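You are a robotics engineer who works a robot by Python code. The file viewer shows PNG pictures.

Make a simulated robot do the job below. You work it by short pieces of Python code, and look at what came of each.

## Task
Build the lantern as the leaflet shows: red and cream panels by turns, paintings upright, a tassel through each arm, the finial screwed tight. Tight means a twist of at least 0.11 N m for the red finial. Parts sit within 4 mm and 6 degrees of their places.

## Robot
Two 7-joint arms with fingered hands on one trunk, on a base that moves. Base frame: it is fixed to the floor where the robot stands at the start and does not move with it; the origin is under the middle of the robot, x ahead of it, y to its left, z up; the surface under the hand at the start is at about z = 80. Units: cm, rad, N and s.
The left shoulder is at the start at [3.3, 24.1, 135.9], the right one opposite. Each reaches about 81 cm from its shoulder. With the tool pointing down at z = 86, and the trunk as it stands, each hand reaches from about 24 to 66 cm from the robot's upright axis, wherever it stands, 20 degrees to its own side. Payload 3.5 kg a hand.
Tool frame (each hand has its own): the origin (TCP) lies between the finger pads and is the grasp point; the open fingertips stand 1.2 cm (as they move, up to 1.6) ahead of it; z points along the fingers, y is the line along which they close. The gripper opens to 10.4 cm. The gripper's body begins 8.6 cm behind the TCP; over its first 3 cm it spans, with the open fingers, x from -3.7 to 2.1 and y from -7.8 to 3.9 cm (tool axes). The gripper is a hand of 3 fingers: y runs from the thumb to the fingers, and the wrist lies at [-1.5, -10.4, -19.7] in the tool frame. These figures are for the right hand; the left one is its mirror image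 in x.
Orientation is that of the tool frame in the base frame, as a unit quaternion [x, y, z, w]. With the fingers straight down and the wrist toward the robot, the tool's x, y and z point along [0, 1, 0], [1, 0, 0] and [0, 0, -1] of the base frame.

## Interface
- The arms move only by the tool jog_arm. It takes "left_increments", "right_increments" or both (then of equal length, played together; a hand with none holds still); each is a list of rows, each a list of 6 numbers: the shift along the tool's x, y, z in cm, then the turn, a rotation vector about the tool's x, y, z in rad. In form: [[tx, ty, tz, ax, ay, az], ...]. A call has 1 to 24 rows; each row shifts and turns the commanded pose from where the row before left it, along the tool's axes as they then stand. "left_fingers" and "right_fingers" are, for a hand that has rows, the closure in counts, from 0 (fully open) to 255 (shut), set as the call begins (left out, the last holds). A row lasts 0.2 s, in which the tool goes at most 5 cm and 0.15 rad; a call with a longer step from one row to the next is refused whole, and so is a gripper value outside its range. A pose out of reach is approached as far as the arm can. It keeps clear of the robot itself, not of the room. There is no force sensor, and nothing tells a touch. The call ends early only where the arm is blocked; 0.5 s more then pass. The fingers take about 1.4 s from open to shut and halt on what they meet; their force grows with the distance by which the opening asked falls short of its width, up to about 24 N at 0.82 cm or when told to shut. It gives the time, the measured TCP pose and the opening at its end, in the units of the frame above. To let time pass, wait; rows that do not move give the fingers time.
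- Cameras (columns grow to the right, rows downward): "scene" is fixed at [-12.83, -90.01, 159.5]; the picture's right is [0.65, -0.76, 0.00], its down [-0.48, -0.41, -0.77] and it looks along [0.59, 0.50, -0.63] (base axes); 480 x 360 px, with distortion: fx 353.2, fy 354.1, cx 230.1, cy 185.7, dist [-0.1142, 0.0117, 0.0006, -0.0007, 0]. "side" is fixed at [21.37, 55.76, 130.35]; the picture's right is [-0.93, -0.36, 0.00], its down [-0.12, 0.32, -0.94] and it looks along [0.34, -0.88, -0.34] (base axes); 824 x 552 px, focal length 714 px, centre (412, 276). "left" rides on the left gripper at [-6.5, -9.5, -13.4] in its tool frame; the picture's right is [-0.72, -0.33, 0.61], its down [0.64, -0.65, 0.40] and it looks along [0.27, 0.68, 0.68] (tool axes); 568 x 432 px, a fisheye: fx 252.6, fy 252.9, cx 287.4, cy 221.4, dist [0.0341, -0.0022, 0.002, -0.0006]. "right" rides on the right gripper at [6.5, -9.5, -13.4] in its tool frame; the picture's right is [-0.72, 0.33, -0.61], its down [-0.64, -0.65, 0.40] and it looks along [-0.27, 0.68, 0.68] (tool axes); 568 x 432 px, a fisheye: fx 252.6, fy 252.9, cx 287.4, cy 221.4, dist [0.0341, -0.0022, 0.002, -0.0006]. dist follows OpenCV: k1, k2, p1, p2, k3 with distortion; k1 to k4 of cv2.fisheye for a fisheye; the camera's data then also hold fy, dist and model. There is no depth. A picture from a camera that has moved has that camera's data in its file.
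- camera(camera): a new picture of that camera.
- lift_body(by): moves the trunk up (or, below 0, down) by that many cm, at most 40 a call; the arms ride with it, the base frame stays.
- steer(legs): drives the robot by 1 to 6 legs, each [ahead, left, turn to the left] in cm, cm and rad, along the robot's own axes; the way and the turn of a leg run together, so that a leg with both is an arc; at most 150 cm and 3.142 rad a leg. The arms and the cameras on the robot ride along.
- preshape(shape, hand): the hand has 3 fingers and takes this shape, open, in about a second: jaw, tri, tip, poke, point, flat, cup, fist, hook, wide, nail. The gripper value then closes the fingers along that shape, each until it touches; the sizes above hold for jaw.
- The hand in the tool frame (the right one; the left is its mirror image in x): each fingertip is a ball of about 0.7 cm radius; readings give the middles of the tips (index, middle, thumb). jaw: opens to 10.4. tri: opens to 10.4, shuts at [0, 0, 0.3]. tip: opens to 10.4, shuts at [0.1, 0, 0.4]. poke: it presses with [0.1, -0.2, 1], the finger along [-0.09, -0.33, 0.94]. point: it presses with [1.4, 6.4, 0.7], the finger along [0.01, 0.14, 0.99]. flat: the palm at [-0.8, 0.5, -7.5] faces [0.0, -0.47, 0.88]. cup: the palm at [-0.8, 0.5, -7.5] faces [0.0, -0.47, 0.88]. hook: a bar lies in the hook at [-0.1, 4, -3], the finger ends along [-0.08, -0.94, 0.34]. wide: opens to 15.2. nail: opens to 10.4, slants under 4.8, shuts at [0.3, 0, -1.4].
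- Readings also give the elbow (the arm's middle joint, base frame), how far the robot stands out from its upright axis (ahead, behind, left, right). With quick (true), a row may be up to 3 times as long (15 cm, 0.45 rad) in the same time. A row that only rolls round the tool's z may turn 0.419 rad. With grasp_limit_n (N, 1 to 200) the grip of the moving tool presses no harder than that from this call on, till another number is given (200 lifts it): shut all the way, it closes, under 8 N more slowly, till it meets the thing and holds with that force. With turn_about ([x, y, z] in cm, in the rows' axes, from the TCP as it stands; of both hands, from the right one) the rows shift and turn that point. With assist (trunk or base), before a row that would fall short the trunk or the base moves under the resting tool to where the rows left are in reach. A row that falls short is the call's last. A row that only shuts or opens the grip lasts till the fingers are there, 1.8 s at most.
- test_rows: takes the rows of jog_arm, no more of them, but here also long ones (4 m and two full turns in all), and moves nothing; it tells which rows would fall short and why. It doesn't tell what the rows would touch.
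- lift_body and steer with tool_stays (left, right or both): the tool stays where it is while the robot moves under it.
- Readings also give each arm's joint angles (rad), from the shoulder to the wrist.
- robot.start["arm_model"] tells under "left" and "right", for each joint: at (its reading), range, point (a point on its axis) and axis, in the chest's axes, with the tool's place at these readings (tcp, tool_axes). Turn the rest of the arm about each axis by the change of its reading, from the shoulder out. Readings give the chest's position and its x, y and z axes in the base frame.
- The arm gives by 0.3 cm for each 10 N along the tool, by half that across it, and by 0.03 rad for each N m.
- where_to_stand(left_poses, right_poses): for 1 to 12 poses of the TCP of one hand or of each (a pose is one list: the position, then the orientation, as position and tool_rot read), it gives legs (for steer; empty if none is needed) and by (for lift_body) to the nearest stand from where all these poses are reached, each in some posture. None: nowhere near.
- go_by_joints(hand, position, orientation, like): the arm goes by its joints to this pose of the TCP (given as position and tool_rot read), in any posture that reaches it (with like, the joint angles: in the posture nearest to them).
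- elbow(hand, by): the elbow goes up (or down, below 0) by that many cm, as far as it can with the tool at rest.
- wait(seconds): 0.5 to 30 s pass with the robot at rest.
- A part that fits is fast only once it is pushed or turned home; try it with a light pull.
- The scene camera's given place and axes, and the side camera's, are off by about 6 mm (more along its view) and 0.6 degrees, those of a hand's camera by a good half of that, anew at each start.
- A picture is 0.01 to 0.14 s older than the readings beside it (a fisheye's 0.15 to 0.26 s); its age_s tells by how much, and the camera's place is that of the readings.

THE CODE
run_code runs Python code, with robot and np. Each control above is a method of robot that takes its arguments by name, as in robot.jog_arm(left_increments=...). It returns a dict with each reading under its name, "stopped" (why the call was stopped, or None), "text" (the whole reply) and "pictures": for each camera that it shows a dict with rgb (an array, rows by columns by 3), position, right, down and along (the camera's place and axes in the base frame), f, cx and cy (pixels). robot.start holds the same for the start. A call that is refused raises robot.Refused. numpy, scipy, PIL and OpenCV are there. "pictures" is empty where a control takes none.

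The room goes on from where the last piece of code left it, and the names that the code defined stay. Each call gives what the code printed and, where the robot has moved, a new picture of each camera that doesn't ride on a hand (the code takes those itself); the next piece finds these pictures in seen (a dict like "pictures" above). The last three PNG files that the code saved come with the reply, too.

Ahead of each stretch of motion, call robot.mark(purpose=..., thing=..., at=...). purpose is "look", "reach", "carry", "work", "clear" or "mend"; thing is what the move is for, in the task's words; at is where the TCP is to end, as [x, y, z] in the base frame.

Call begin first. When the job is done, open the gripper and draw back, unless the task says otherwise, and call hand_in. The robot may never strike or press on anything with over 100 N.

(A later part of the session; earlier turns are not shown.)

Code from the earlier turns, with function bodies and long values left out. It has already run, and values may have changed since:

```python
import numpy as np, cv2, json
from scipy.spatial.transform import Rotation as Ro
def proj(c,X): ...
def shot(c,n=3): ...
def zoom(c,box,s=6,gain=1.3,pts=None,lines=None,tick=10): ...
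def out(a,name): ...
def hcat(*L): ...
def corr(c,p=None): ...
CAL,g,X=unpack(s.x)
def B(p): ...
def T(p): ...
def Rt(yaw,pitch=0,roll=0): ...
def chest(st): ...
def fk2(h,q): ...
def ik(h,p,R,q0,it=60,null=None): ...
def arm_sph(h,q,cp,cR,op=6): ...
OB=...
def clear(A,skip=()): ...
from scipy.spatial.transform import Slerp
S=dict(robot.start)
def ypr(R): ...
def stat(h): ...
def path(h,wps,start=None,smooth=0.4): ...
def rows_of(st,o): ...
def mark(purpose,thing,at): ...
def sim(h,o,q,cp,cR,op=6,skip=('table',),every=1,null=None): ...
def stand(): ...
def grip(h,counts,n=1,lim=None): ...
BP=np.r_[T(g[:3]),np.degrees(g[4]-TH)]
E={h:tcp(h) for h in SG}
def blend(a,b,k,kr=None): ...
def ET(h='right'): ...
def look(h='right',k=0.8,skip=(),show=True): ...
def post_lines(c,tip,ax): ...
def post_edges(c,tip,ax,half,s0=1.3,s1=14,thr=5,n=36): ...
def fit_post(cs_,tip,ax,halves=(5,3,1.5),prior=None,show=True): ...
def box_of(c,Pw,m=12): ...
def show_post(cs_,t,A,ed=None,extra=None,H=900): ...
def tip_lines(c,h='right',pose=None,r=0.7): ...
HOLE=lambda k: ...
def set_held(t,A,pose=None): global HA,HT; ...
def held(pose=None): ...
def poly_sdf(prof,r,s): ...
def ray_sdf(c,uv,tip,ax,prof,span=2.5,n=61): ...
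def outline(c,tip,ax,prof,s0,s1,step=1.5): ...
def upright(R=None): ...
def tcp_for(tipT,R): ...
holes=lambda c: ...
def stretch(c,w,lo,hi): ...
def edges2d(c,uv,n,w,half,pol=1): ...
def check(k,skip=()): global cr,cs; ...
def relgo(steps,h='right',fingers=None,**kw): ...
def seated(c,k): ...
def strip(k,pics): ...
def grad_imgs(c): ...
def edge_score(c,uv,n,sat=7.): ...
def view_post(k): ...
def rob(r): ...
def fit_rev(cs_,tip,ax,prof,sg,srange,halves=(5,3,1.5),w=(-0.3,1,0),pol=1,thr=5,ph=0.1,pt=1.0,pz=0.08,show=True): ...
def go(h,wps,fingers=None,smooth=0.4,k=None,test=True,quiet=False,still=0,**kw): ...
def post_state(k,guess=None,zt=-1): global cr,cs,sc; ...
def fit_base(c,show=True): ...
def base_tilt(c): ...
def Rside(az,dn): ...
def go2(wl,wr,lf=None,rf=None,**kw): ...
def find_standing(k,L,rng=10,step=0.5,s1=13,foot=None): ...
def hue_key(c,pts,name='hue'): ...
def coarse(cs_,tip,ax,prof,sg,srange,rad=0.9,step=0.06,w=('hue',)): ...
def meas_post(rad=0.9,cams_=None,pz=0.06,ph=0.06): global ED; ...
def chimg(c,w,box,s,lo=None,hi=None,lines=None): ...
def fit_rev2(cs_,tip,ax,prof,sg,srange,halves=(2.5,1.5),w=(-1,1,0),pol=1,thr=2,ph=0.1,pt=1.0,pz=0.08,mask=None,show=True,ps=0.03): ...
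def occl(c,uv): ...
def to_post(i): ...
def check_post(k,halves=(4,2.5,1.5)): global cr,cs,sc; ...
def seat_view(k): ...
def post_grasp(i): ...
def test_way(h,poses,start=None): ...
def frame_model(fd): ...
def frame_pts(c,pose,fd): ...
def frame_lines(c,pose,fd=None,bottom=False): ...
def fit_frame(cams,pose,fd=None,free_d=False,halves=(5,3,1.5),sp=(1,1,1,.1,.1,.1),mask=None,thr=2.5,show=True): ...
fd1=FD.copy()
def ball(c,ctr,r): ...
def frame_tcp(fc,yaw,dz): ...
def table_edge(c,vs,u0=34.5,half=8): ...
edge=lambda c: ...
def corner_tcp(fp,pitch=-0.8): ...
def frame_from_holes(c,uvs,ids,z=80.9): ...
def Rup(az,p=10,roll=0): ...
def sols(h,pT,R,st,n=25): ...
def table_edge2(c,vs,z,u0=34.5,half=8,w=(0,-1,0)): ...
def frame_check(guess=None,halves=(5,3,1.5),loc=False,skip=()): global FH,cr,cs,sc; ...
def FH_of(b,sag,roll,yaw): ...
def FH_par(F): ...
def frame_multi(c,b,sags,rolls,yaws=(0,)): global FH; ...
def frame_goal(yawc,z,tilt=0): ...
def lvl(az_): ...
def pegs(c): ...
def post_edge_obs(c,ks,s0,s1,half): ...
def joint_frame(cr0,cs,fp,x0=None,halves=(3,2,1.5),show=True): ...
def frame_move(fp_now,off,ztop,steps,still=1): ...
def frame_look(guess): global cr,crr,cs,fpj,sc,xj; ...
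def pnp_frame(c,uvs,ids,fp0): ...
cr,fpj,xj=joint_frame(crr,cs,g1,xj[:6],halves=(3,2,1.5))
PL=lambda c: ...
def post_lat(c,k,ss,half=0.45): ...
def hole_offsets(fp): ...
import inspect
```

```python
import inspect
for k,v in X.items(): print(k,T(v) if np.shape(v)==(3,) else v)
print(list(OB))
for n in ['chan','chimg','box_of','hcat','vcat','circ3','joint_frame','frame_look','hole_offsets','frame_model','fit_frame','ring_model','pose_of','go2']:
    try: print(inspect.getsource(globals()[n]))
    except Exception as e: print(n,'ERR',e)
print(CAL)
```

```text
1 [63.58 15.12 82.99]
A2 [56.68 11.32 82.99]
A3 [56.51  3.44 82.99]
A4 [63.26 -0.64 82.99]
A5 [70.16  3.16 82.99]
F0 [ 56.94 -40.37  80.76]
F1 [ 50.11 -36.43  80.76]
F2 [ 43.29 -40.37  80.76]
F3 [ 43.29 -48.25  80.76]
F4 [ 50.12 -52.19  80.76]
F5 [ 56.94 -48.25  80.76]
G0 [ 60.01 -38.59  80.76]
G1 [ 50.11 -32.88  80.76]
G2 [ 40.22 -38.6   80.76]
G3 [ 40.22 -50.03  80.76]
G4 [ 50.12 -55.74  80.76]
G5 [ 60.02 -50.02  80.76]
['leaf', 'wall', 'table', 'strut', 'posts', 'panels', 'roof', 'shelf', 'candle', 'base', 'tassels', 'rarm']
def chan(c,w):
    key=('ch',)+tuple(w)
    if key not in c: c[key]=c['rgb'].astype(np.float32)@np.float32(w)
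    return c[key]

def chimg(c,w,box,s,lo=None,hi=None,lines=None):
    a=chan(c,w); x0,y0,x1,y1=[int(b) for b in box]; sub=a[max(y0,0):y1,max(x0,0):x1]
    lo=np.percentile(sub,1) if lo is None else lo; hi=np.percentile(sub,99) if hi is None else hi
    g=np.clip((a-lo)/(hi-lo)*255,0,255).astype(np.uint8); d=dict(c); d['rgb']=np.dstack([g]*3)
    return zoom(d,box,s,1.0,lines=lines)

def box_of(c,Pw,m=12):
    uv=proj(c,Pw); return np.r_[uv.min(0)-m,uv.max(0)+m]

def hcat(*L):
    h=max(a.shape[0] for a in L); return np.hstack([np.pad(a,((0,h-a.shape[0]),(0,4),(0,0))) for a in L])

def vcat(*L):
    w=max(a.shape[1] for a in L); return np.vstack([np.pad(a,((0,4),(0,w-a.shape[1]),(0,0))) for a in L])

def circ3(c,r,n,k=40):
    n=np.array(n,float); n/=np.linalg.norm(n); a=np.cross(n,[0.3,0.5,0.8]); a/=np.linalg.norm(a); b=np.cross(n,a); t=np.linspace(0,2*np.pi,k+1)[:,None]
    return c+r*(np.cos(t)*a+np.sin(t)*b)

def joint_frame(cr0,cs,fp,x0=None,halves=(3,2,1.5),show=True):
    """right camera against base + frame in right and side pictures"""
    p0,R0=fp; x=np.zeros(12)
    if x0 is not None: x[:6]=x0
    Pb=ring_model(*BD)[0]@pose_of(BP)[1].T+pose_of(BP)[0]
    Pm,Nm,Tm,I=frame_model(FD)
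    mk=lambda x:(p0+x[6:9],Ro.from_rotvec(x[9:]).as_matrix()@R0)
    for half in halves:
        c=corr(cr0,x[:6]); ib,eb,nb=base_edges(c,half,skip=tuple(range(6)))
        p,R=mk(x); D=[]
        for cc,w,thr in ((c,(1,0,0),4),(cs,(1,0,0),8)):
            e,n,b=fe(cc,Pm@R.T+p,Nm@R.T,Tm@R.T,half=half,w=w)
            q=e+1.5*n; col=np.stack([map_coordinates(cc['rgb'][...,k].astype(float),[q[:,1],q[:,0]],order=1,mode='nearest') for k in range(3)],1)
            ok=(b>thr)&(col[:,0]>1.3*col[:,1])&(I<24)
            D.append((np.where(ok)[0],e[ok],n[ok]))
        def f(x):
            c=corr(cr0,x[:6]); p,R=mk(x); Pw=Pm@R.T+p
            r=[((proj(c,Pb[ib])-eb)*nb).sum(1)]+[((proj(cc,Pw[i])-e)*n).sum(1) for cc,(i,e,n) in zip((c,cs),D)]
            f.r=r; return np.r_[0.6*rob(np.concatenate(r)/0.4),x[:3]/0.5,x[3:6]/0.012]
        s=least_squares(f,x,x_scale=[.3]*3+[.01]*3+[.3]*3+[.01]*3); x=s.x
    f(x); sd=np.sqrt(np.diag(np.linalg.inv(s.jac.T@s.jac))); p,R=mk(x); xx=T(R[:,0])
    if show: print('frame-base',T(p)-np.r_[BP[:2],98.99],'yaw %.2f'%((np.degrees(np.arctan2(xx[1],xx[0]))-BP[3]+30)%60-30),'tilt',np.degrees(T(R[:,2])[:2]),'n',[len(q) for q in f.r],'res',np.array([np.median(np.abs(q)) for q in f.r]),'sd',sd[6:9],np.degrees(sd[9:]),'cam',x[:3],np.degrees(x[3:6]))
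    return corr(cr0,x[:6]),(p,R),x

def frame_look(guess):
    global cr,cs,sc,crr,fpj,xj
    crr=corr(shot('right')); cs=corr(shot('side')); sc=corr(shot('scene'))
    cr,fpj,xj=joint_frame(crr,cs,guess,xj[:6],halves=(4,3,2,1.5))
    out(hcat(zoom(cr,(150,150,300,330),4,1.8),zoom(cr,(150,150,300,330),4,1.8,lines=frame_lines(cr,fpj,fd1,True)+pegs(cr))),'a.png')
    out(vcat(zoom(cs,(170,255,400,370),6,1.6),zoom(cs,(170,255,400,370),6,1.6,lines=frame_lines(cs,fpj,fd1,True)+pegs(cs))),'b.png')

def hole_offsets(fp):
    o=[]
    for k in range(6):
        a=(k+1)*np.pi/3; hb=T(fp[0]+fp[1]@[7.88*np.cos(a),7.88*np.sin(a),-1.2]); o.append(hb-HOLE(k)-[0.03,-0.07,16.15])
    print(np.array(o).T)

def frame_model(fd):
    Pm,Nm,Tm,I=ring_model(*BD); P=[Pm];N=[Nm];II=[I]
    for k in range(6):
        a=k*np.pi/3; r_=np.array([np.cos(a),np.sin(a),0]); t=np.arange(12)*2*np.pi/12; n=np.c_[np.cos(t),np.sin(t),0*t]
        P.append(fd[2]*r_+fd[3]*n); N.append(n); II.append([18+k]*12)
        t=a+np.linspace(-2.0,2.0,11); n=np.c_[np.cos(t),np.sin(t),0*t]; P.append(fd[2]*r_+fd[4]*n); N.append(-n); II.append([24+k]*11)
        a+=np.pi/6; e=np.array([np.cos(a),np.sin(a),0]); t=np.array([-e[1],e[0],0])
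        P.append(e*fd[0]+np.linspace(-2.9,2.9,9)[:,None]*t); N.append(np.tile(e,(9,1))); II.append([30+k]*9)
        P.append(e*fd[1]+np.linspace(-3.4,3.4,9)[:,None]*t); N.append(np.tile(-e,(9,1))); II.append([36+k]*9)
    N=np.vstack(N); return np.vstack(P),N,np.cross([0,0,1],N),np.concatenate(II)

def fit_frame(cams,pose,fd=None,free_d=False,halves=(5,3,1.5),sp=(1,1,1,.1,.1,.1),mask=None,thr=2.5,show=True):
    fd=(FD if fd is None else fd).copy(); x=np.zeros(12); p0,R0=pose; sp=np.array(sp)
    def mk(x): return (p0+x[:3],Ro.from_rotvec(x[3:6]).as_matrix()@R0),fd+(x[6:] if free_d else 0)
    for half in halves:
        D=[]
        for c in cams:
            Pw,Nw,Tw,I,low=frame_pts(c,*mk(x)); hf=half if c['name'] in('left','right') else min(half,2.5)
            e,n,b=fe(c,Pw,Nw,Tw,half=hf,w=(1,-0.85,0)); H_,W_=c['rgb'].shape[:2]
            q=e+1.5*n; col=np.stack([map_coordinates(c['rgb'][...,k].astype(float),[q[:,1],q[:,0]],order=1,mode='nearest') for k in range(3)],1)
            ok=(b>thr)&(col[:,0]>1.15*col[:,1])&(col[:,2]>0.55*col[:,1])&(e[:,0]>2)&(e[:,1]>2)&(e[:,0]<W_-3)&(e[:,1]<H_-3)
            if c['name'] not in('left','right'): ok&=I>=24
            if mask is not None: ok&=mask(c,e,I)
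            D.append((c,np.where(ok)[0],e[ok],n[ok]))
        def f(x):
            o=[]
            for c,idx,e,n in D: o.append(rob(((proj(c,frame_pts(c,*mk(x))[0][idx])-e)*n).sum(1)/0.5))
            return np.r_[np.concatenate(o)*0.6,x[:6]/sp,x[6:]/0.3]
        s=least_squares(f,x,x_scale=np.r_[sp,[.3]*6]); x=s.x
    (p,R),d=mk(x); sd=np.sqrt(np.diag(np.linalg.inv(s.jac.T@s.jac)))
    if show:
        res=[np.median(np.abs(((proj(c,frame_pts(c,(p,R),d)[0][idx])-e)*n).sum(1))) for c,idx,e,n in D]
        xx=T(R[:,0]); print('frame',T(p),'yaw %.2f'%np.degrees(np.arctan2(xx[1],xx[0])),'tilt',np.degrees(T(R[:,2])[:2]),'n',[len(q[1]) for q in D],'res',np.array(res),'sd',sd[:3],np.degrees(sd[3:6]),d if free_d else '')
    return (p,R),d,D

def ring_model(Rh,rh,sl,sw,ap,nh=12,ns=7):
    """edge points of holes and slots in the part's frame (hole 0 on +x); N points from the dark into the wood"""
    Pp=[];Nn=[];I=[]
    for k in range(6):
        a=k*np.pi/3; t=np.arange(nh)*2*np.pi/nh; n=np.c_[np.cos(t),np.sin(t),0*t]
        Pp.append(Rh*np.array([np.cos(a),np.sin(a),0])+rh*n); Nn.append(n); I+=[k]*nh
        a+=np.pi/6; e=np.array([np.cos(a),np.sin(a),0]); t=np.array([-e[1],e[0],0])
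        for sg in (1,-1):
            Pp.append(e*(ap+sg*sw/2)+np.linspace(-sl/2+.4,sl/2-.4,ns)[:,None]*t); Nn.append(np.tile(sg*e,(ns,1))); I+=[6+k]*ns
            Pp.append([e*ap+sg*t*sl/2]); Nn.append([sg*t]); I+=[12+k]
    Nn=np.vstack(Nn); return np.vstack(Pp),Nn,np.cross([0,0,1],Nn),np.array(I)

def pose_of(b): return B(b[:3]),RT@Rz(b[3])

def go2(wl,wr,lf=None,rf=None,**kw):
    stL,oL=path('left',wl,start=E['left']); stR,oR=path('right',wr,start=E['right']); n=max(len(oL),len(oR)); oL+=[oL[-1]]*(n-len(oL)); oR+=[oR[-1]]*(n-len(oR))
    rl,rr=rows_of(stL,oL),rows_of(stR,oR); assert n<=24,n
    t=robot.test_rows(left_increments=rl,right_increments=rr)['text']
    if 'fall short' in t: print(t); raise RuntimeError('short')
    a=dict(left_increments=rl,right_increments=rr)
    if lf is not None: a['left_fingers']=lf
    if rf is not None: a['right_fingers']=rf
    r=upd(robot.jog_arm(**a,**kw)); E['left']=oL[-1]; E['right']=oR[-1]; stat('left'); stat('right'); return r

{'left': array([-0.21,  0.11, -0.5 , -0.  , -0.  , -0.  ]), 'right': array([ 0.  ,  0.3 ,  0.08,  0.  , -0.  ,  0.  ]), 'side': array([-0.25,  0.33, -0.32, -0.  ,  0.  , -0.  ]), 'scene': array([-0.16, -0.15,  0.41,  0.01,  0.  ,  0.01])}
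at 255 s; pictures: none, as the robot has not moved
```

```python
for k in X:
    if k[0] in 'NT' or k in('knob','fin'): print(k,T(X[k]))
def SLOT(j,z=99.22):
    a=np.radians(BP[3]-30+60*j); return np.array([BP[0]+6.824*np.cos(a),BP[1]+6.824*np.sin(a),z])
print([SLOT(j) for j in range(6)])
p0=T(E['right'][0]); R0=E['right'][1]
way=[(p0+[-6,0,0],R0),([48,2,106],None),([58,-10,103],Rt(90,0)),([58,-10,96.8],Rt(90,0))]
Rm=Slerp([0,1],Ro.from_matrix([R0,Rt(90,0)]))(0.4).as_matrix(); way[1]=(way[1][0],Rm)
print(test_way('right',way))
st,o=path('right',[(p,R,4) for p,R in way],start=E['right'])
cp,cR=chest(S); q=sim('right',o,np.array(S['right_joint angles']),cp,cR,op=3,every=2,skip=('table','strut','posts','rarm'))
for j,yaw in ((5,118.8),(0,-1.2),(1,58.8),(4,58.8),(3,-1.2),(2,118.8)):
    print(j,test_way('right',way+[([58,-10,116],Rt(90,0)),(SLOT(j,116.5),Rt(yaw,0)),(SLOT(j,100.5),Rt(yaw,0))])[:200])
```

```text
T0 [46.38 -9.37 86.82]
T1 [ 46.4  -12.8   86.83]
T2 [ 46.39 -16.21  86.82]
N0b [ 60.66 -10.11  97.54]
N0f [ 55.17 -10.09  97.63]
N1b [ 60.72 -13.55  97.54]
N1f [ 55.09 -13.52  97.63]
N2b [ 60.64 -16.95  97.54]
N2f [ 55.13 -16.91  97.63]
N3b [ 60.7  -20.36  97.54]
fin [81.01 20.66 82.44]
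knob [ 83.81 -19.3   85.84]
T3 [ 46.39 -19.65  86.82]
T4 [ 46.37 -23.08  86.81]
T5 [ 46.36 -26.52  86.81]
N3f [ 55.05 -20.23  97.64]
N4b [ 60.62 -23.69  97.54]
N4f [ 55.12 -23.6   97.64]
N5b [ 60.62 -27.09  97.53]
N5f [ 55.14 -27.03  97.63]
[array([70.24,  7.1 , 99.22]), array([66.95, 13.08, 99.22]), array([60.13, 13.22, 99.22]), array([56.6 ,  7.38, 99.22]), array([59.88,  1.4 , 99.22]), array([66.71,  1.26, 99.22])]
every row is in reach
right fingertips at the last pose, as now bent (base frame): [[52.9, -23.7, 96.7], [54.6, -24.0, 96.7], [52.9, -25.7, 96.8]]
0 [55.12  7.57 98.7 ] e0.00 [ 0.25  0.12 -1.01  1.67 -0.76 -1.5  -1.77] elb z 106.7 candle (8.7, 7)
2 [50.42  7.11 99.31] e0.00 [ 0.17  0.1  -1.05  1.78 -0.81 -1.6  -1.76] elb z 106.1 base (12.4, 6)
4 [ 49.4    5.54 101.36] e0.00 [ 0.13  0.05 -0.94  1.95 -0.72 -1.71 -1.77] elb z 105.9 candle (14.8, 8)
6 [ 48.75   3.89 103.52] e0.00 [ 0.11 -0.02 -0.81  2.1  -0.61 -1.84 -1.77] elb z 106.0 panels (15.2, 7)
8 [ 48.3    2.18 105.47] e0.00 [ 0.11 -0.11 -0.64  2.21 -0.5  -1.97 -1.78] elb z 106.4 panels (15.0, 7)
10 [ 49.69  -0.03 105.49] e0.04 [ 0.12 -0.24 -0.37  2.25 -0.4  -2.01 -1.84] elb z 107.1 panels (12.6, 12)
12 [ 51.67  -2.4  104.9 ] e1.24 [ 0.2  -0.4  -0.02  2.22 -0.35 -2.01 -1.98] elb z 109.0 panels (9.5, 12)
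14 [ 53.65  -4.77 104.31] e4.84 [ 0.37 -0.4   0.29  2.14 -0.23 -2.01 -1.97] elb z 110.2 panels (7.3, 7)
16 [ 55.62  -7.15 103.71] e9.40 [ 0.61 -0.4   0.68  2.03 -0.29 -2.01 -2.07] elb z 113.2 panels (5.4, 7)
18 [ 57.48  -9.38 102.69] e8.26 [ 1.16 -0.4   1.44  1.86 -0.77 -2.01 -2.45] elb z 123.6 panels (4.1, 7)
20 [ 58.   -10.    97.88] e2.86 [ 1.01 -0.4   1.41  1.69 -0.58 -2.   -2.33] elb z 120.1 panels (-0.8, 7)
21 [ 58.  -10.   96.8] e1.80 [ 0.92 -0.4   1.32  1.67 -0.47 -2.01 -2.26] elb z 118.2 panels (-1.8, 12)
5 every row is in reach
right fingertips at the last pose, as now bent (base frame): [[63.8, -15.4, 100.4], [65.4, -14.9, 100.4], [64.8, -17.2, 100.5]]
0 every row is in reach
right fingertips at the last pose, as now bent (base frame): [[70.6, -11.0, 100.4], [70.2, -12.7, 100.4], [68.5, -11.0, 100.5]]
1 every row is in reach
right fingertips at the last pose, as now bent (base frame): [[68.2, -3.7, 100.4], [69.4, -4.8, 100.4], [67.1, -5.4, 100.5]]
4 every row is in reach
right fingertips at the last pose, as now bent (base frame): [[58.3, -13.1, 100.4], [59.5, -14.3, 100.4], [57.2, -14.9, 100.5]]
3 every row is in reach
right fingertips at the last pose, as now bent (base frame): [[57.5, -7.2, 100.4], [57.1, -8.9, 100.4], [55.4, -7.1, 100.5]]
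2 every row is in reach
right fingertips at the last pose, as now bent (base frame): [[60.6, -2.1, 100.4], [62.2, -1.6, 100.4], [61.5, -3.9, 100.5]]
at 255 s; pictures: scene, side
```

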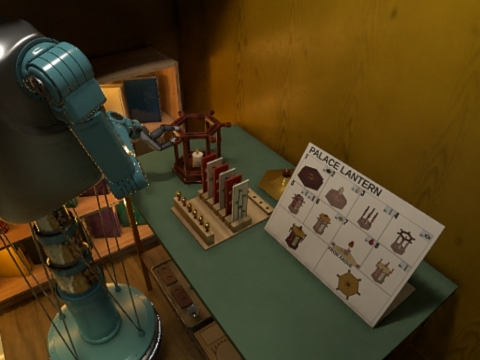

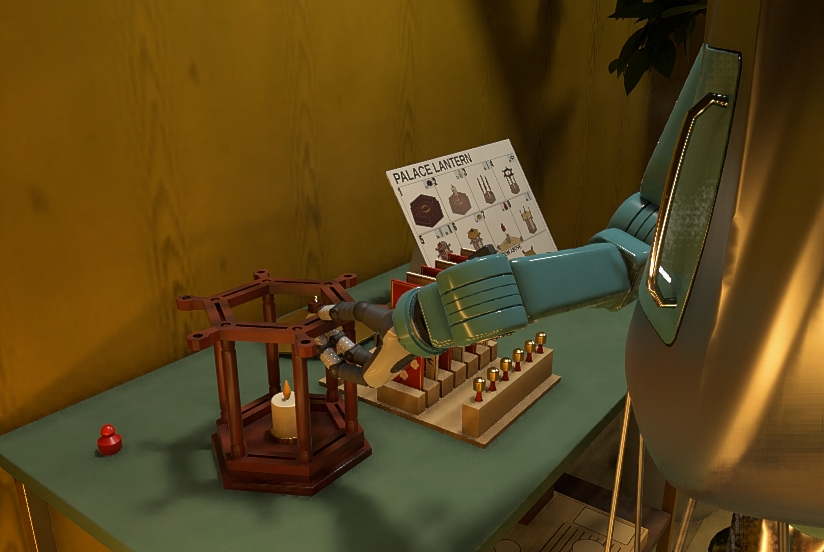

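```python
st_=(*stand(),0)
def showsol(pT,R,st=st_,h='right',n=3):
    s=sols(h,pT,R,st)
    for sg in (1,-1):
        for m,q,e,b in [x for x in s if np.sign(x[1][5])==sg][:n]: print('   m %.2f'%m,q,'elb',e,'body %.0f'%b)
for nm,p,R in [('pick',[58,-10,96.8],Rt(90)),('pick5',[58,-27,96.8],Rt(90)),('lift',[58,-10,116],Rt(90)),('S5',SLOT(5,116.5),Rt(118.8)),('S0',SLOT(0,116.5),Rt(-1.2)),('S0',SLOT(0,100.5),Rt(-1.2)),('S1',SLOT(1,116.5),Rt(58.8)),('S2',SLOT(2,116.5),Rt(118.8)),('S3',SLOT(3,116.5),Rt(-1.2)),('S4',SLOT(4,116.5),Rt(58.8))]:
    print(nm); showsol(p,R,n=2)
```

```text
pick
   m 0.85 [ 1.1   1.12 -1.55  1.66 -1.27  0.7   2.16] elb [ 42.54 -39.3  128.34] body 45
   m 0.80 [ 0.8   1.09 -1.15  1.66 -1.42  0.84  2.2 ] elb [ 40.88 -39.51 125.01] body 45
   m 0.85 [ 0.77  1.08 -1.1   1.66  1.7  -0.86 -0.93] elb [ 40.68 -39.5  124.62] body 45
   m 0.84 [ 0.39  0.88 -0.5   1.66  1.43 -1.17 -0.94] elb [ 37.29 -37.41 117.76] body 42
pick5
   m 1.04 [ 0.73  1.39 -1.2   1.47 -0.91  0.91  1.57] elb [ 36.41 -45.05 130.36] body 48
   m 0.85 [ 0.09  1.19 -0.28  1.47 -1.28  1.16  1.72] elb [ 33.52 -44.53 124.12] body 46
   m 0.86 [ 0.11  1.2  -0.31  1.47  1.88 -1.14 -1.43] elb [ 33.67 -44.64 124.52] body 46
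   m 0.69 [ 0.58  1.37 -1.02  1.47  2.18 -0.94 -1.54] elb [ 36.01 -45.12 129.64] body 48
lift
   m 0.62 [ 1.88  1.25 -1.9   1.88 -1.09  0.96  2.39] elb [ 41.46 -41.67 138.25] body 45
   m 0.54 [ 1.98  1.24 -2.03  1.88 -1.05  0.93  2.36] elb [ 41.47 -41.54 139.21] body 45
   m 0.63 [ 1.8   1.26 -1.8   1.88  2.03 -0.99 -0.74] elb [ 41.45 -41.74 137.52] body 45
   m 0.63 [ 1.52  1.26 -1.48  1.88  1.95 -1.07 -0.7 ] elb [ 41.44 -41.8  135.21] body 45
S5
   m 0.57 [ 1.6   0.59 -1.53  0.98 -0.97  1.44  1.78] elb [ 50.67 -23.94 135.71] body 42
   m 0.51 [ 1.52  0.58 -1.37  0.98 -1.09  1.5   1.81] elb [ 50.64 -23.79 134.19] body 42
   m 0.29 [ 1.3   0.48 -0.83  0.98  1.64 -1.72 -1.27] elb [ 50.18 -21.77 129.41] body 41
   m 0.27 [ 1.29  0.47 -0.8   0.98  1.61 -1.74 -1.26] elb [ 50.14 -21.58 129.16] body 41
S0
   m 0.28 [ 1.25  0.39 -1.01  1.48 -2.58  1.71 -2.  ] elb [ 49.71 -18.76 127.37] body 39
   m 0.00 [ 0.91 -0.11 -0.21  1.48  2.86  1.8  -2.66] elb [ 42.36  -7.41 118.77] body 28
   m 0.42 [ 1.44  0.46 -1.3   1.48  0.77 -1.59  1.3 ] elb [ 50.68 -20.29 131.84] body 40
   m 0.18 [ 0.89 -0.22 -0.09  1.48 -0.42 -1.76  0.37] elb [ 40.78  -5.01 118.75] body 26
S0
   m 0.27 [ 1.17  0.41 -1.4   1.32 -2.59  1.31 -1.75] elb [ 48.63 -19.53 124.29] body 38
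   m 0.23 [ 1.14  0.41 -1.34  1.32 -2.63  1.33 -1.78] elb [ 48.26 -19.49 123.43] body 38
   m 0.64 [ 1.06  0.38 -1.21  1.32  0.43 -1.36  1.29] elb [ 47.4  -19.25 121.69] body 37
   m 0.62 [ 1.01  0.37 -1.13  1.32  0.38 -1.38  1.24] elb [ 46.81 -18.99 120.64] body 36
S1
   m 0.12 [ 1.84  0.49 -1.93  1.4  -1.49  0.73 -2.88] elb [ 50.45 -21.21 141.25] body 41
   m 0.10 [ 0.95 -0.06 -0.16  1.4  -2.76  1.7   2.81] elb [ 43.77  -8.76 119.72] body 30
   m 0.78 [ 1.31  0.45 -1.07  1.4   1.13 -1.23  0.16] elb [ 50.14 -20.49 128.97] body 40
   m 0.74 [ 1.77  0.5  -1.83  1.4   1.58 -0.79  0.27] elb [ 50.65 -21.56 139.82] body 41
S2
   m 0.74 [ 1.57  0.41 -1.5   1.14 -1.07  1.27  2.08] elb [ 50.92 -18.43 135.19] body 40
   m 0.71 [ 1.55  0.4  -1.44  1.14 -1.11  1.3   2.09] elb [ 50.89 -18.38 134.53] body 40
   m 0.75 [ 1.59  0.41 -1.53  1.14  2.1  -1.26 -1.07] elb [ 50.93 -18.46 135.59] body 40
   m 0.57 [ 1.7   0.4  -1.74  1.14  2.29 -1.17 -1.14] elb [ 50.84 -18.33 138.18] body 40
S3
   m 0.17 [ 1.5   0.5  -1.44  2.   -2.26  1.83 -1.4 ] elb [ 50.81 -21.35 133.34] body 32
   m 0.18 [ 2.33  0.21 -2.38  2.    1.37 -1.03  2.12] elb [ 44.57 -15.45 154.02] body 32
   m 0.08 [ 1.37  0.48 -1.29  2.    0.78 -1.93  1.65] elb [ 50.35 -20.86 129.99] body 32
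S4
   m 0.26 [ 1.65  0.97 -1.61  1.97 -1.79  0.95 -2.74] elb [ 46.93 -34.85 136.55] body 38
   m 0.16 [-0.84  2.4   0.66  1.97 -1.54  0.44 -2.66] elb [ 45.52 -30.86 149.22] body 38
   m 0.54 [ 1.04  0.83 -0.82  1.97  1.15 -1.36  0.26] elb [ 46.23 -32.43 125.73] body 38
   m 0.54 [ 0.93  0.74 -0.66  1.97  1.09 -1.47  0.2 ] elb [ 45.74 -30.85 123.03] body 38
at 255 s; pictures: none, as the robot has not moved
```

```python
def cyl(p,c,r,z0,z1):
    d=np.c_[np.linalg.norm(p[:,:2]-np.array(c),axis=1)-r,np.maximum(z0-p[:,2],p[:,2]-z1)]
    return np.linalg.norm(np.maximum(d,0),axis=1)+np.minimum(d.max(1),0)
for k in ('posts','candle','base','rarm','strut'): OB.pop(k,None)
OB['lantern']=lambda p:cyl(p,BP[:2],9.4,79,99.3)
def armsd(p): return np.min([cyl(p,BP[:2]+11.0*np.array([np.cos(np.radians(BP[3]+60*k)),np.sin(np.radians(BP[3]+60*k))]),1.6,98,99.3) for k in range(6)],0)
OB['arms']=armsd
cp,cR=chest(S); qn=np.array(S['right_joint angles'])
def IK(pT,R,q0,h='right',null=None):
    cp,cR=chest(S); return ik(h,cR.T@(B(pT)-cp),cR.T@R,q0,it=100,null=null)
def FK(q,h='right'):
    cp,cR=chest(S); p,R,_,_=fk2(h,q); return T(cp+cR@p),cR@R
qa,e=IK(p0+[-7,0,0.5],R0,qn); print(qa,e)
qb,e=IK([57.9,-10.1,103],Rt(90),[0.7,1.05,-0.9,1.66,1.65,-0.95,-0.9]); print(qb,e)
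for t in np.linspace(0,1,11):
    q=qa+(qb-qa)*t; p,R=FK(q); A=arm_sph('right',q,cp,cR,3); c=clear(A,('table',)); k=min(c,key=lambda k:c[k][0]); print('%.1f'%t,p,'z',T(R[:,2]),'y',T(R[:,1]),k,c[k])
```

```text
[ 0.16  0.1  -1.1   1.76 -0.87 -1.6  -1.76] 0.005953309104866236
[ 0.72  1.14 -0.89  1.79  1.67 -1.02 -0.82] 0.0022449802911868005
0.0 [49.2   7.56 99.2 ] z [ 0.99 -0.02  0.1 ] y [ 0.1  -0.02 -0.99] lantern (3.5, 7)
0.1 [51.32  5.55 95.04] z [ 1.   -0.03 -0.05] y [-0.05  0.04 -1.  ] lantern (1.7, 8)
0.2 [53.05  3.04 91.69] z [ 0.98 -0.07 -0.2 ] y [-0.19  0.12 -0.97] lantern (0.5, 12)
0.3 [54.38  0.26 89.31] z [ 0.93 -0.12 -0.36] y [-0.32  0.22 -0.92] lantern (0.6, 8)
0.4 [55.32 -2.51 88.  ] z [ 0.85 -0.18 -0.5 ] y [-0.42  0.34 -0.84] lantern (1.4, 8)
0.5 [55.94 -5.04 87.78] z [ 0.74 -0.23 -0.63] y [-0.48  0.48 -0.73] arms (1.5, 2)
0.6 [56.32 -7.13 88.68] z [ 0.6  -0.27 -0.75] y [-0.48  0.63 -0.61] panels (0.1, 10)
0.7 [56.59 -8.65 90.67] z [ 0.45 -0.27 -0.85] y [-0.43  0.77 -0.47] panels (-1.9, 10)
0.8 [56.88 -9.59 93.75] z [ 0.29 -0.22 -0.93] y [-0.33  0.89 -0.32] panels (-2.5, 11)
0.9 [ 57.29 -10.02  97.87] z [ 0.14 -0.13 -0.98] y [-0.18  0.97 -0.16] panels (-0.5, 12)
1.0 [ 57.9 -10.1 103. ] z [ 0.  0. -1.] y [-0.  1.  0.] panels (4.3, 12)
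at 255 s; pictures: none, as the robot has not moved
```

```python
p0=T(E['right'][0]); R0=E['right'][1]
mark('clear','top frame',p0+[-6,0,0])
grip('right',185,n=1)
r=go('right',[(p0+[-6,0,0],None,2.5)],smooth=0.2)
cs=corr(shot('side'))
fp1,_,_=fit_frame([cs],fpj,fd=fd1,halves=(3,2,1.5))
out(zoom(cs,(170,255,400,500),4,1.6,lines=frame_lines(cs,fpj,fd1,False)),'a.png')
```

```text
right t=256.0 width 2.8 [[0.55, 2.13, 0.34], [-1.13, 2.11, 0.42], [-0.07, -2.18, 0.22]]
right t=257.2 aim [50.2   7.57 98.7 ] read-aim [-0.15 -0.17  0.21] [ 0.11 -0.23 -0.12] w 2.83 q [ 0.17  0.1  -1.09  1.74 -0.86 -1.58 -1.75] elb [ 25.94 -18.21 106.08]
frame [63.85  6.85 99.  ] yaw -31.95 tilt [0.34 0.36] n [42] res [0.28] sd [0.2  0.31 0.14] [0.3  0.32 0.43]
at 257 s; pictures: scene, side, a.png
```

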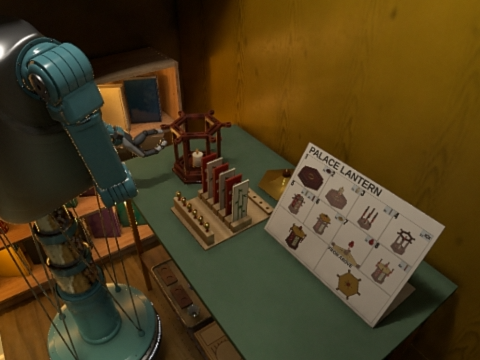

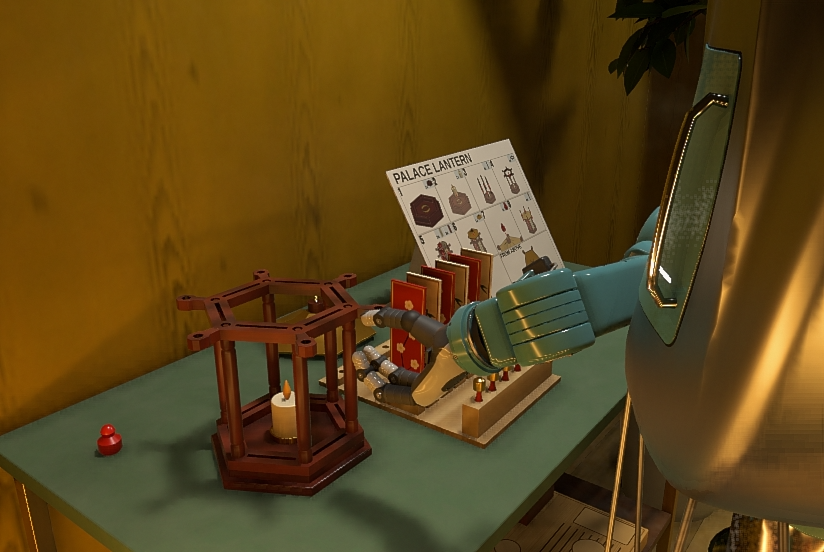

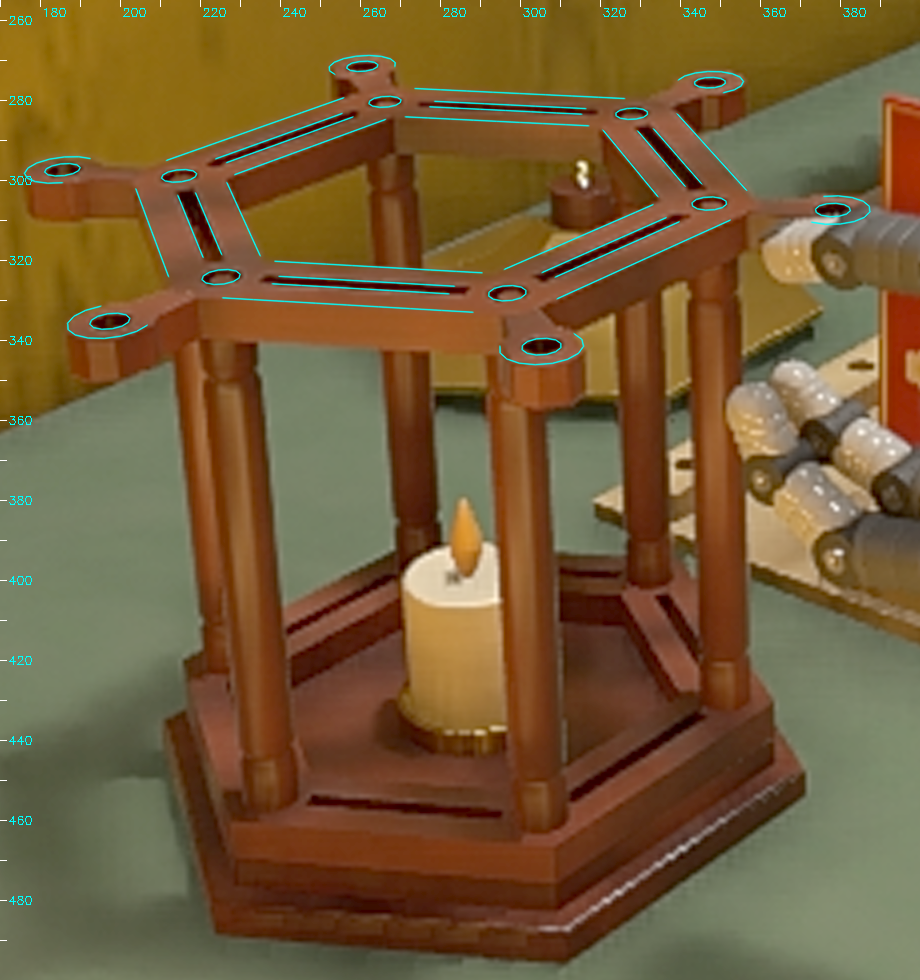

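```python
p0=T(E['right'][0]); R0=E['right'][1]
qn=np.array(S['right_joint angles'])
qb,e=IK([57.9,-10.1,103],Rt(90),[0.7,1.05,-0.9,1.66,1.65,-0.95,-0.9])
Rj=lambda t:FK(qn+(qb-qn)*t)[1]
wps=[([48.5,6,101.5],Rj(0.15),4),([48.5,1,104.5],Rj(0.45),4),([53,-7,105],Rj(0.8),4),([57.9,-10.1,101.5],Rt(90),3)]
st,o=path('right',wps,start=E['right']); print(len(o))
print(robot.test_rows(right_increments=rows_of(st,o))['text'][:200])
cp,cR=chest(S); q=qn
for i,(p,R) in enumerate(o):
    q,e=ik('right',cR.T@(p-cp),cR.T@R,q,null=qn+(qb-qn)*min(1,(i+1)/len(o)*1.1)); A=arm_sph('right',q,cp,cR,2.5); c=clear(A,('table',)); k=min(c,key=lambda k:c[k][0])
    print(i,T(p),'e%.2f'%e,q,'elb z %.1f'%A[14,2],k,c[k])
```

```text
19
every row is in reach
right fingertips at the last pose, as now bent (base frame): [[53.1, -22.5, 101.3], [54.7, -23.0, 101.3], [52.6, -26.9, 101.5]]
0 [49.96  7.33 99.11] e0.00 [ 0.21  0.13 -1.12  1.78 -0.78 -1.63 -1.74] elb z 106.3 lantern (2.9, 7)
1 [ 49.32   6.74 100.16] e0.00 [ 0.24  0.16 -1.13  1.89 -0.67 -1.72 -1.74] elb z 106.6 lantern (3.6, 8)
2 [ 48.71   5.83 101.37] e0.00 [ 0.28  0.18 -1.11  2.01 -0.51 -1.82 -1.72] elb z 107.0 arms (3.7, 7)
3 [ 48.5    4.8  102.22] e0.00 [ 0.34  0.21 -1.09  2.09 -0.35 -1.91 -1.64] elb z 107.6 arms (3.8, 7)
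4 [ 48.5    3.7  102.88] e0.00 [ 0.4   0.25 -1.06  2.15 -0.17 -1.98 -1.54] elb z 108.4 arms (3.8, 7)
5 [ 48.5    2.6  103.54] e0.51 [ 0.46  0.3  -1.02  2.2   0.03 -2.01 -1.41] elb z 109.6 arms (4.1, 7)
6 [ 48.57   1.49 104.14] e0.35 [ 0.57  0.39 -1.03  2.24  0.28 -2.01 -1.21] elb z 111.8 arms (4.4, 8)
7 [ 48.93   0.32 104.5 ] e0.00 [ 0.58  0.44 -0.94  2.26  0.42 -2.   -1.13] elb z 112.5 arms (4.3, 8)
8 [ 49.57  -0.91 104.62] e0.00 [ 0.63  0.53 -0.92  2.26  0.6  -1.92 -0.99] elb z 114.3 arms (4.1, 8)
9 [ 50.27  -2.14 104.7 ] e0.00 [ 0.68  0.63 -0.91  2.25  0.75 -1.81 -0.89] elb z 116.3 arms (4.2, 8)
10 [ 50.96  -3.38 104.77] e0.00 [ 0.71  0.73 -0.89  2.23  0.88 -1.7  -0.81] elb z 118.3 arms (4.4, 8)
11 [ 51.66  -4.62 104.85] e0.00 [ 0.73  0.82 -0.88  2.2   1.01 -1.59 -0.75] elb z 120.1 arms (4.9, 8)
12 [ 52.36  -5.85 104.92] e0.00 [ 0.75  0.91 -0.87  2.16  1.12 -1.47 -0.72] elb z 121.8 arms (5.6, 8)
13 [ 53.21  -6.94 104.71] e0.00 [ 0.75  0.99 -0.87  2.11  1.23 -1.36 -0.72] elb z 123.2 arms (6.2, 8)
14 [ 54.29  -7.82 104.08] e0.00 [ 0.75  1.05 -0.88  2.04  1.33 -1.25 -0.73] elb z 124.2 panels (5.9, 12)
15 [ 55.49  -8.58 103.22] e0.00 [ 0.74  1.09 -0.89  1.95  1.43 -1.14 -0.75] elb z 124.9 panels (4.8, 12)
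16 [ 56.7   -9.34 102.36] e0.00 [ 0.73  1.12 -0.91  1.86  1.55 -1.05 -0.79] elb z 125.3 panels (3.8, 12)
17 [ 57.57  -9.89 101.74] e0.00 [ 0.71  1.12 -0.91  1.79  1.63 -1.   -0.83] elb z 125.2 panels (3.1, 12)
18 [ 57.9 -10.1 101.5] e0.00 [ 0.7   1.12 -0.9   1.77  1.66 -0.99 -0.84] elb z 125.1 panels (2.8, 12)
at 257 s; pictures: scene, side
```

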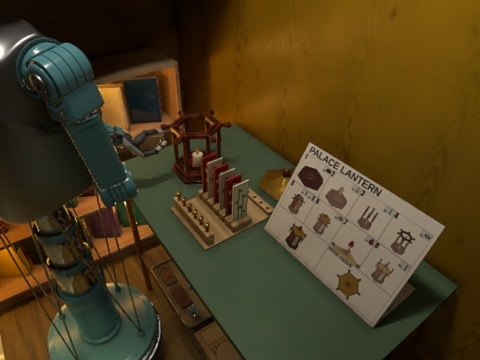

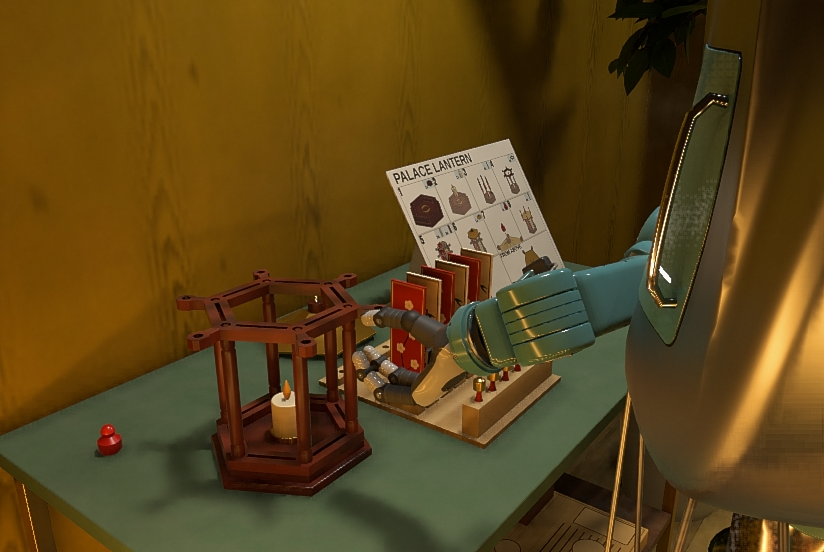

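```python
mark('reach','red panel',[57.9,-10.1,97.0])
wps=[([48.5,5.5,101.0],Rj(0.13),4),([49,-0.5,103.5],Rj(0.42),4),([53,-7,104.5],Rj(0.8),4),([57.9,-10.1,100.5],Rt(90),3)]
r=go('right',wps,fingers=208,still=1)
print(S['right_fingertips'])
cr=look('right',k=0.8); cs=corr(shot('side'))
def rack_lines(c,ids=range(6)):
    return [proj(c,np.linspace(X['N%df'%i],X['N%db'%i],8)) for i in ids]
out(zoom(cr,(0,0,568,432),2,1.5,lines=rack_lines(cr)+holes(cr),tick=20),'a.png')
out(zoom(cs,(350,180,560,420),4,1.5,lines=rack_lines(cs)),'b.png')
```

```text
right t=262.7 aim [ 57.9 -10.1 100.5] read-aim [-0.13 -0.04  0.24] [-0.08 -0.24 -0.16] w 1.86 q [ 0.64  1.1  -0.84  1.76  1.64 -1.   -0.85] elb [ 39.34 -40.25 123.96]
[[0.58, 1.59, 0.47], [-1.12, 1.64, 0.33], [-0.01, -1.74, 0.29]]
loc 78 med 0.35 [-0.18  0.01  0.02] [ 0.08 -0.03  0.72]
  vision-E [-0.2  -0.21 -0.02] [ 0.41  0.54 -0.49] read-vision [0.05 0.16 0.23]
at 263 s; pictures: scene, side, a.png, b.png
```

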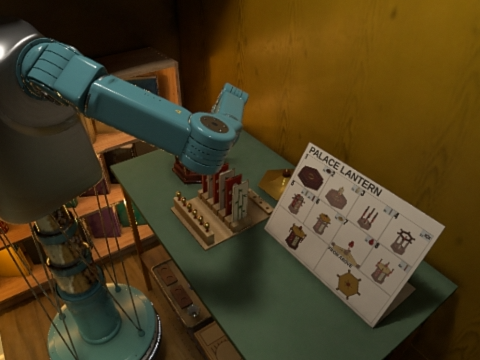

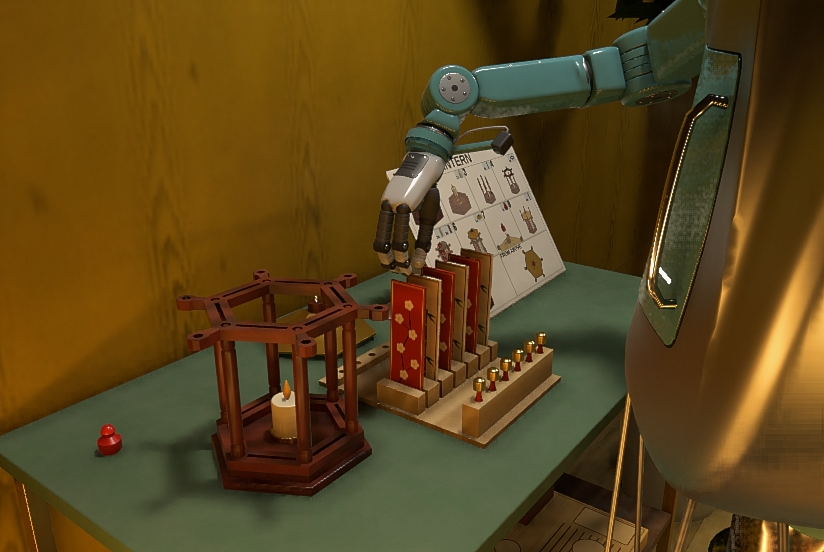

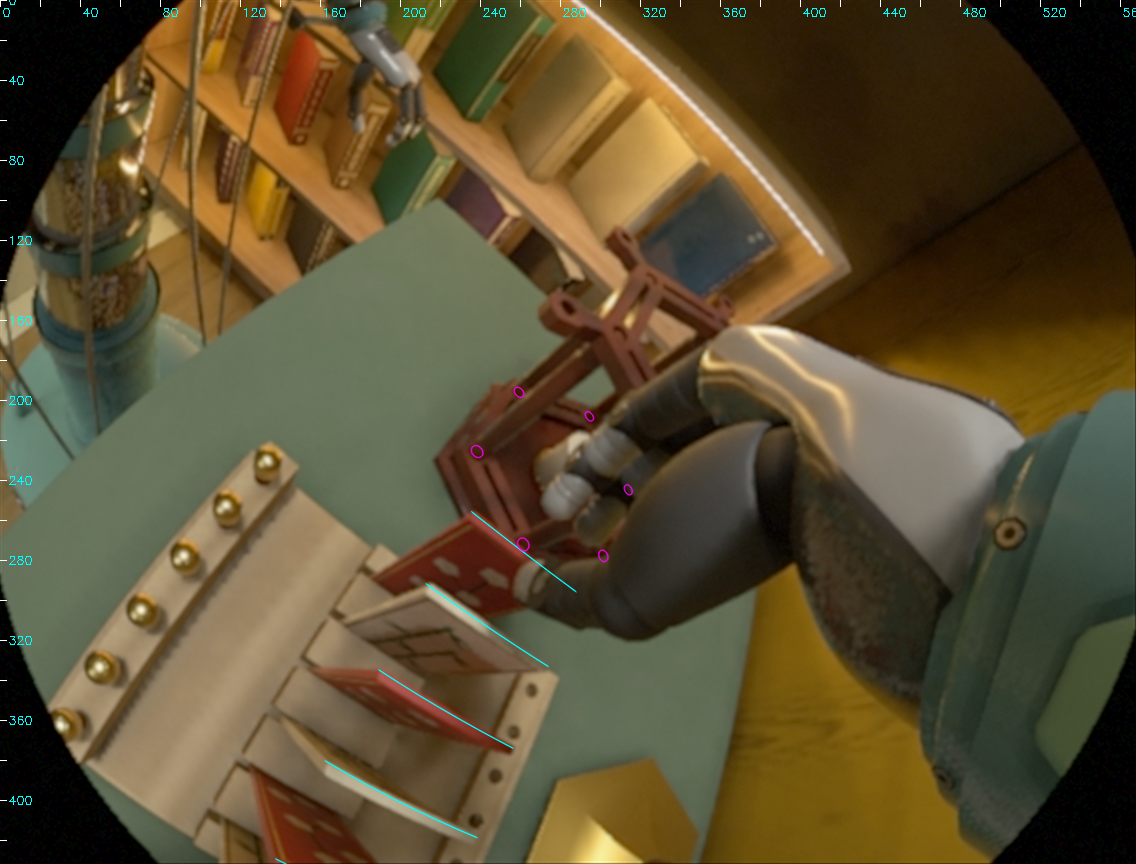

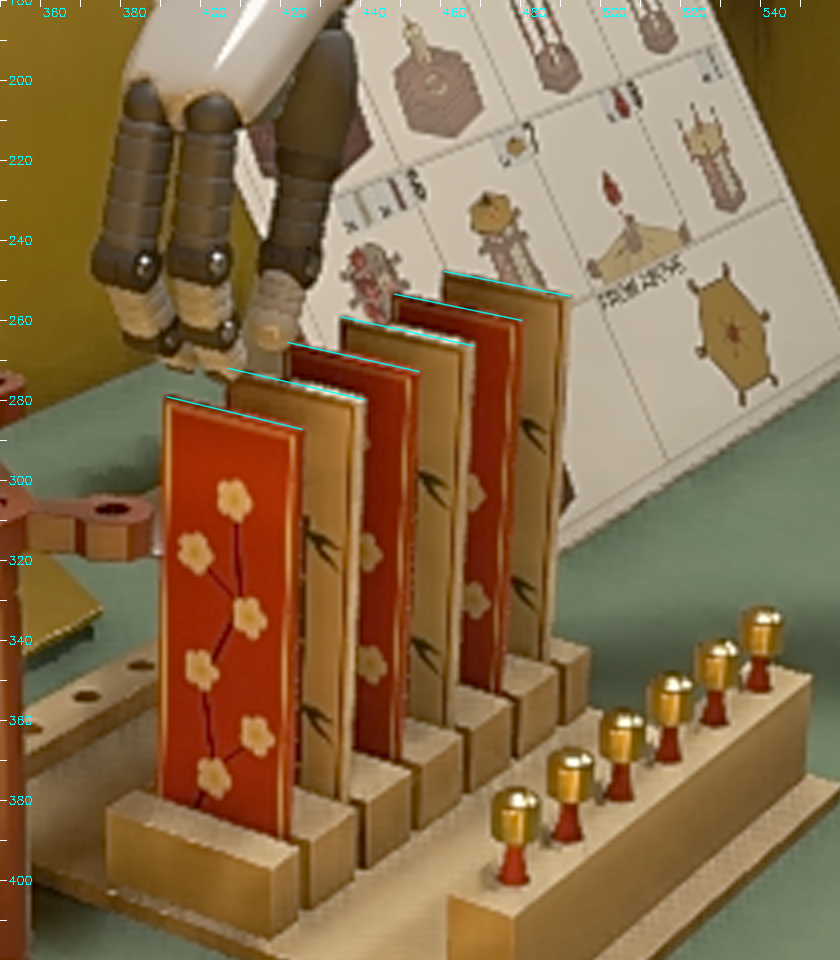

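```python
print(T(E['right'][0]),ypr(E['right'][1]))
r=go('right',[([57.9,-10.12,96.8],Rt(90),1.6)],smooth=0.2)
grip('right',254,n=1,lim=200)
cr=corr(shot('right')); cs=corr(shot('side'))
out(hcat(zoom(cr,(170,190,350,370),4,1.6,lines=rack_lines(cr,[0,1])),zoom(cs,(360,240,460,400),5,1.5,lines=rack_lines(cs,[0,1]))),'a.png')
```

```text
[ 57.76 -10.25 100.51] [89.56  0.3   0.36]
right t=263.8 aim [ 57.9  -10.12  96.8 ] read-aim [0.05 0.06 0.27] [-0.41 -0.4   0.42] w 1.86 q [ 0.6   1.05 -0.86  1.68  1.61 -0.96 -0.92] elb [ 39.57 -39.27 122.66]
right t=265.1 width 0.0 [[0.62, 0.7, 0.41], [-1.1, 0.64, 0.43], [0.05, -0.7, 0.28]]
at 265 s; pictures: scene, side, a.png
```

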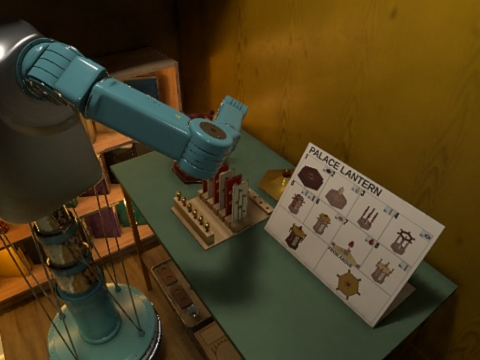

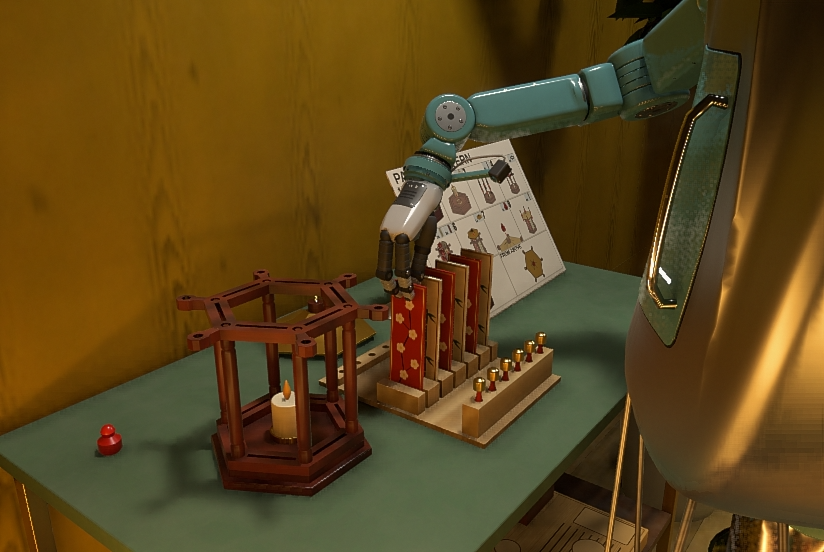

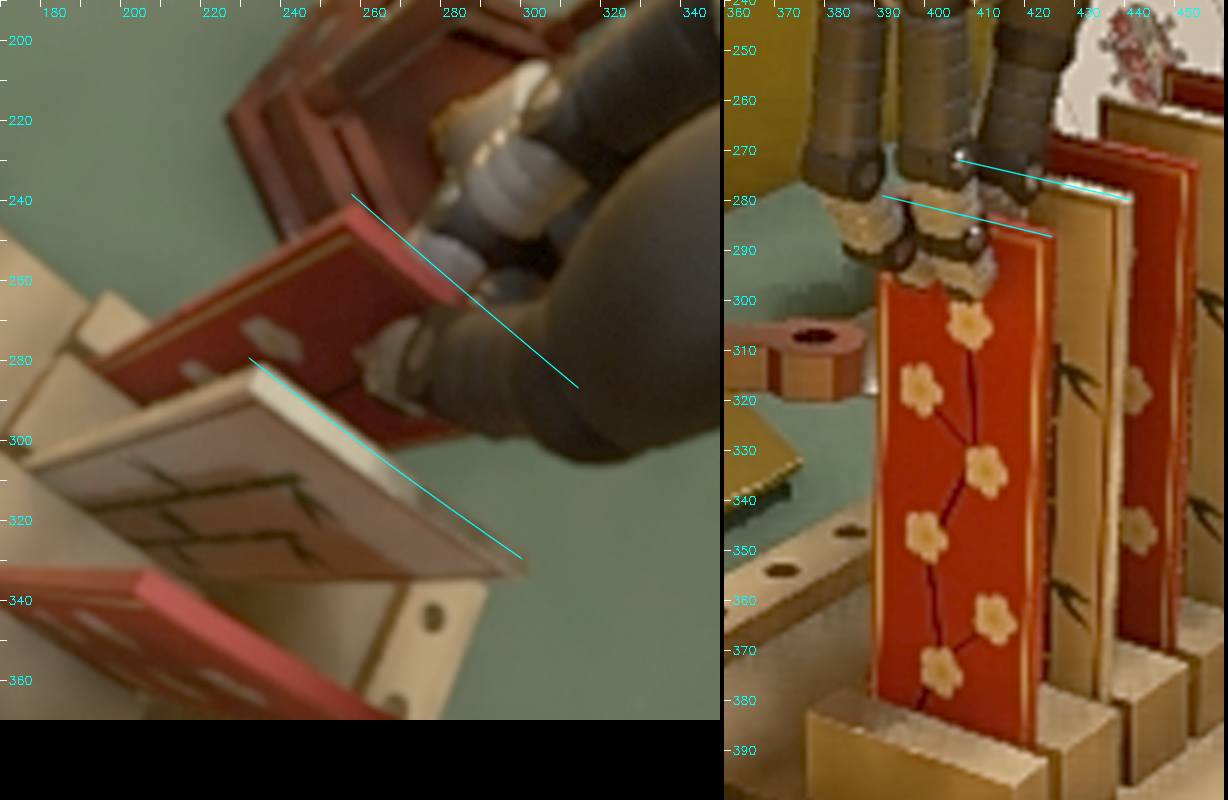

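```python
mark('carry','red panel',SLOT(5,100.6))
r=go('right',[([57.9,-10.12,101.3],None,1.5)],smooth=0.2,still=1)
print(S['right_fingertips'])
cr=corr(shot('right')); cs=corr(shot('side')); sc=corr(shot('scene'))
out(hcat(zoom(cr,(150,190,330,370),4,1.6),zoom(cs,(360,220,460,400),5,1.5)),'a.png')
```

```text
right t=266.5 aim [ 57.9  -10.12 101.3 ] read-aim [ 0.03 -0.01  0.2 ] [-0.39 -0.38  0.29] w 0.0 q [ 0.65  1.1  -0.82  1.77  1.63 -1.03 -0.84] elb [ 39.46 -40.19 124.48]
[[0.62, 0.7, 0.41], [-1.1, 0.64, 0.43], [0.03, -0.56, 0.33]]
at 267 s; pictures: scene, side, a.png
```

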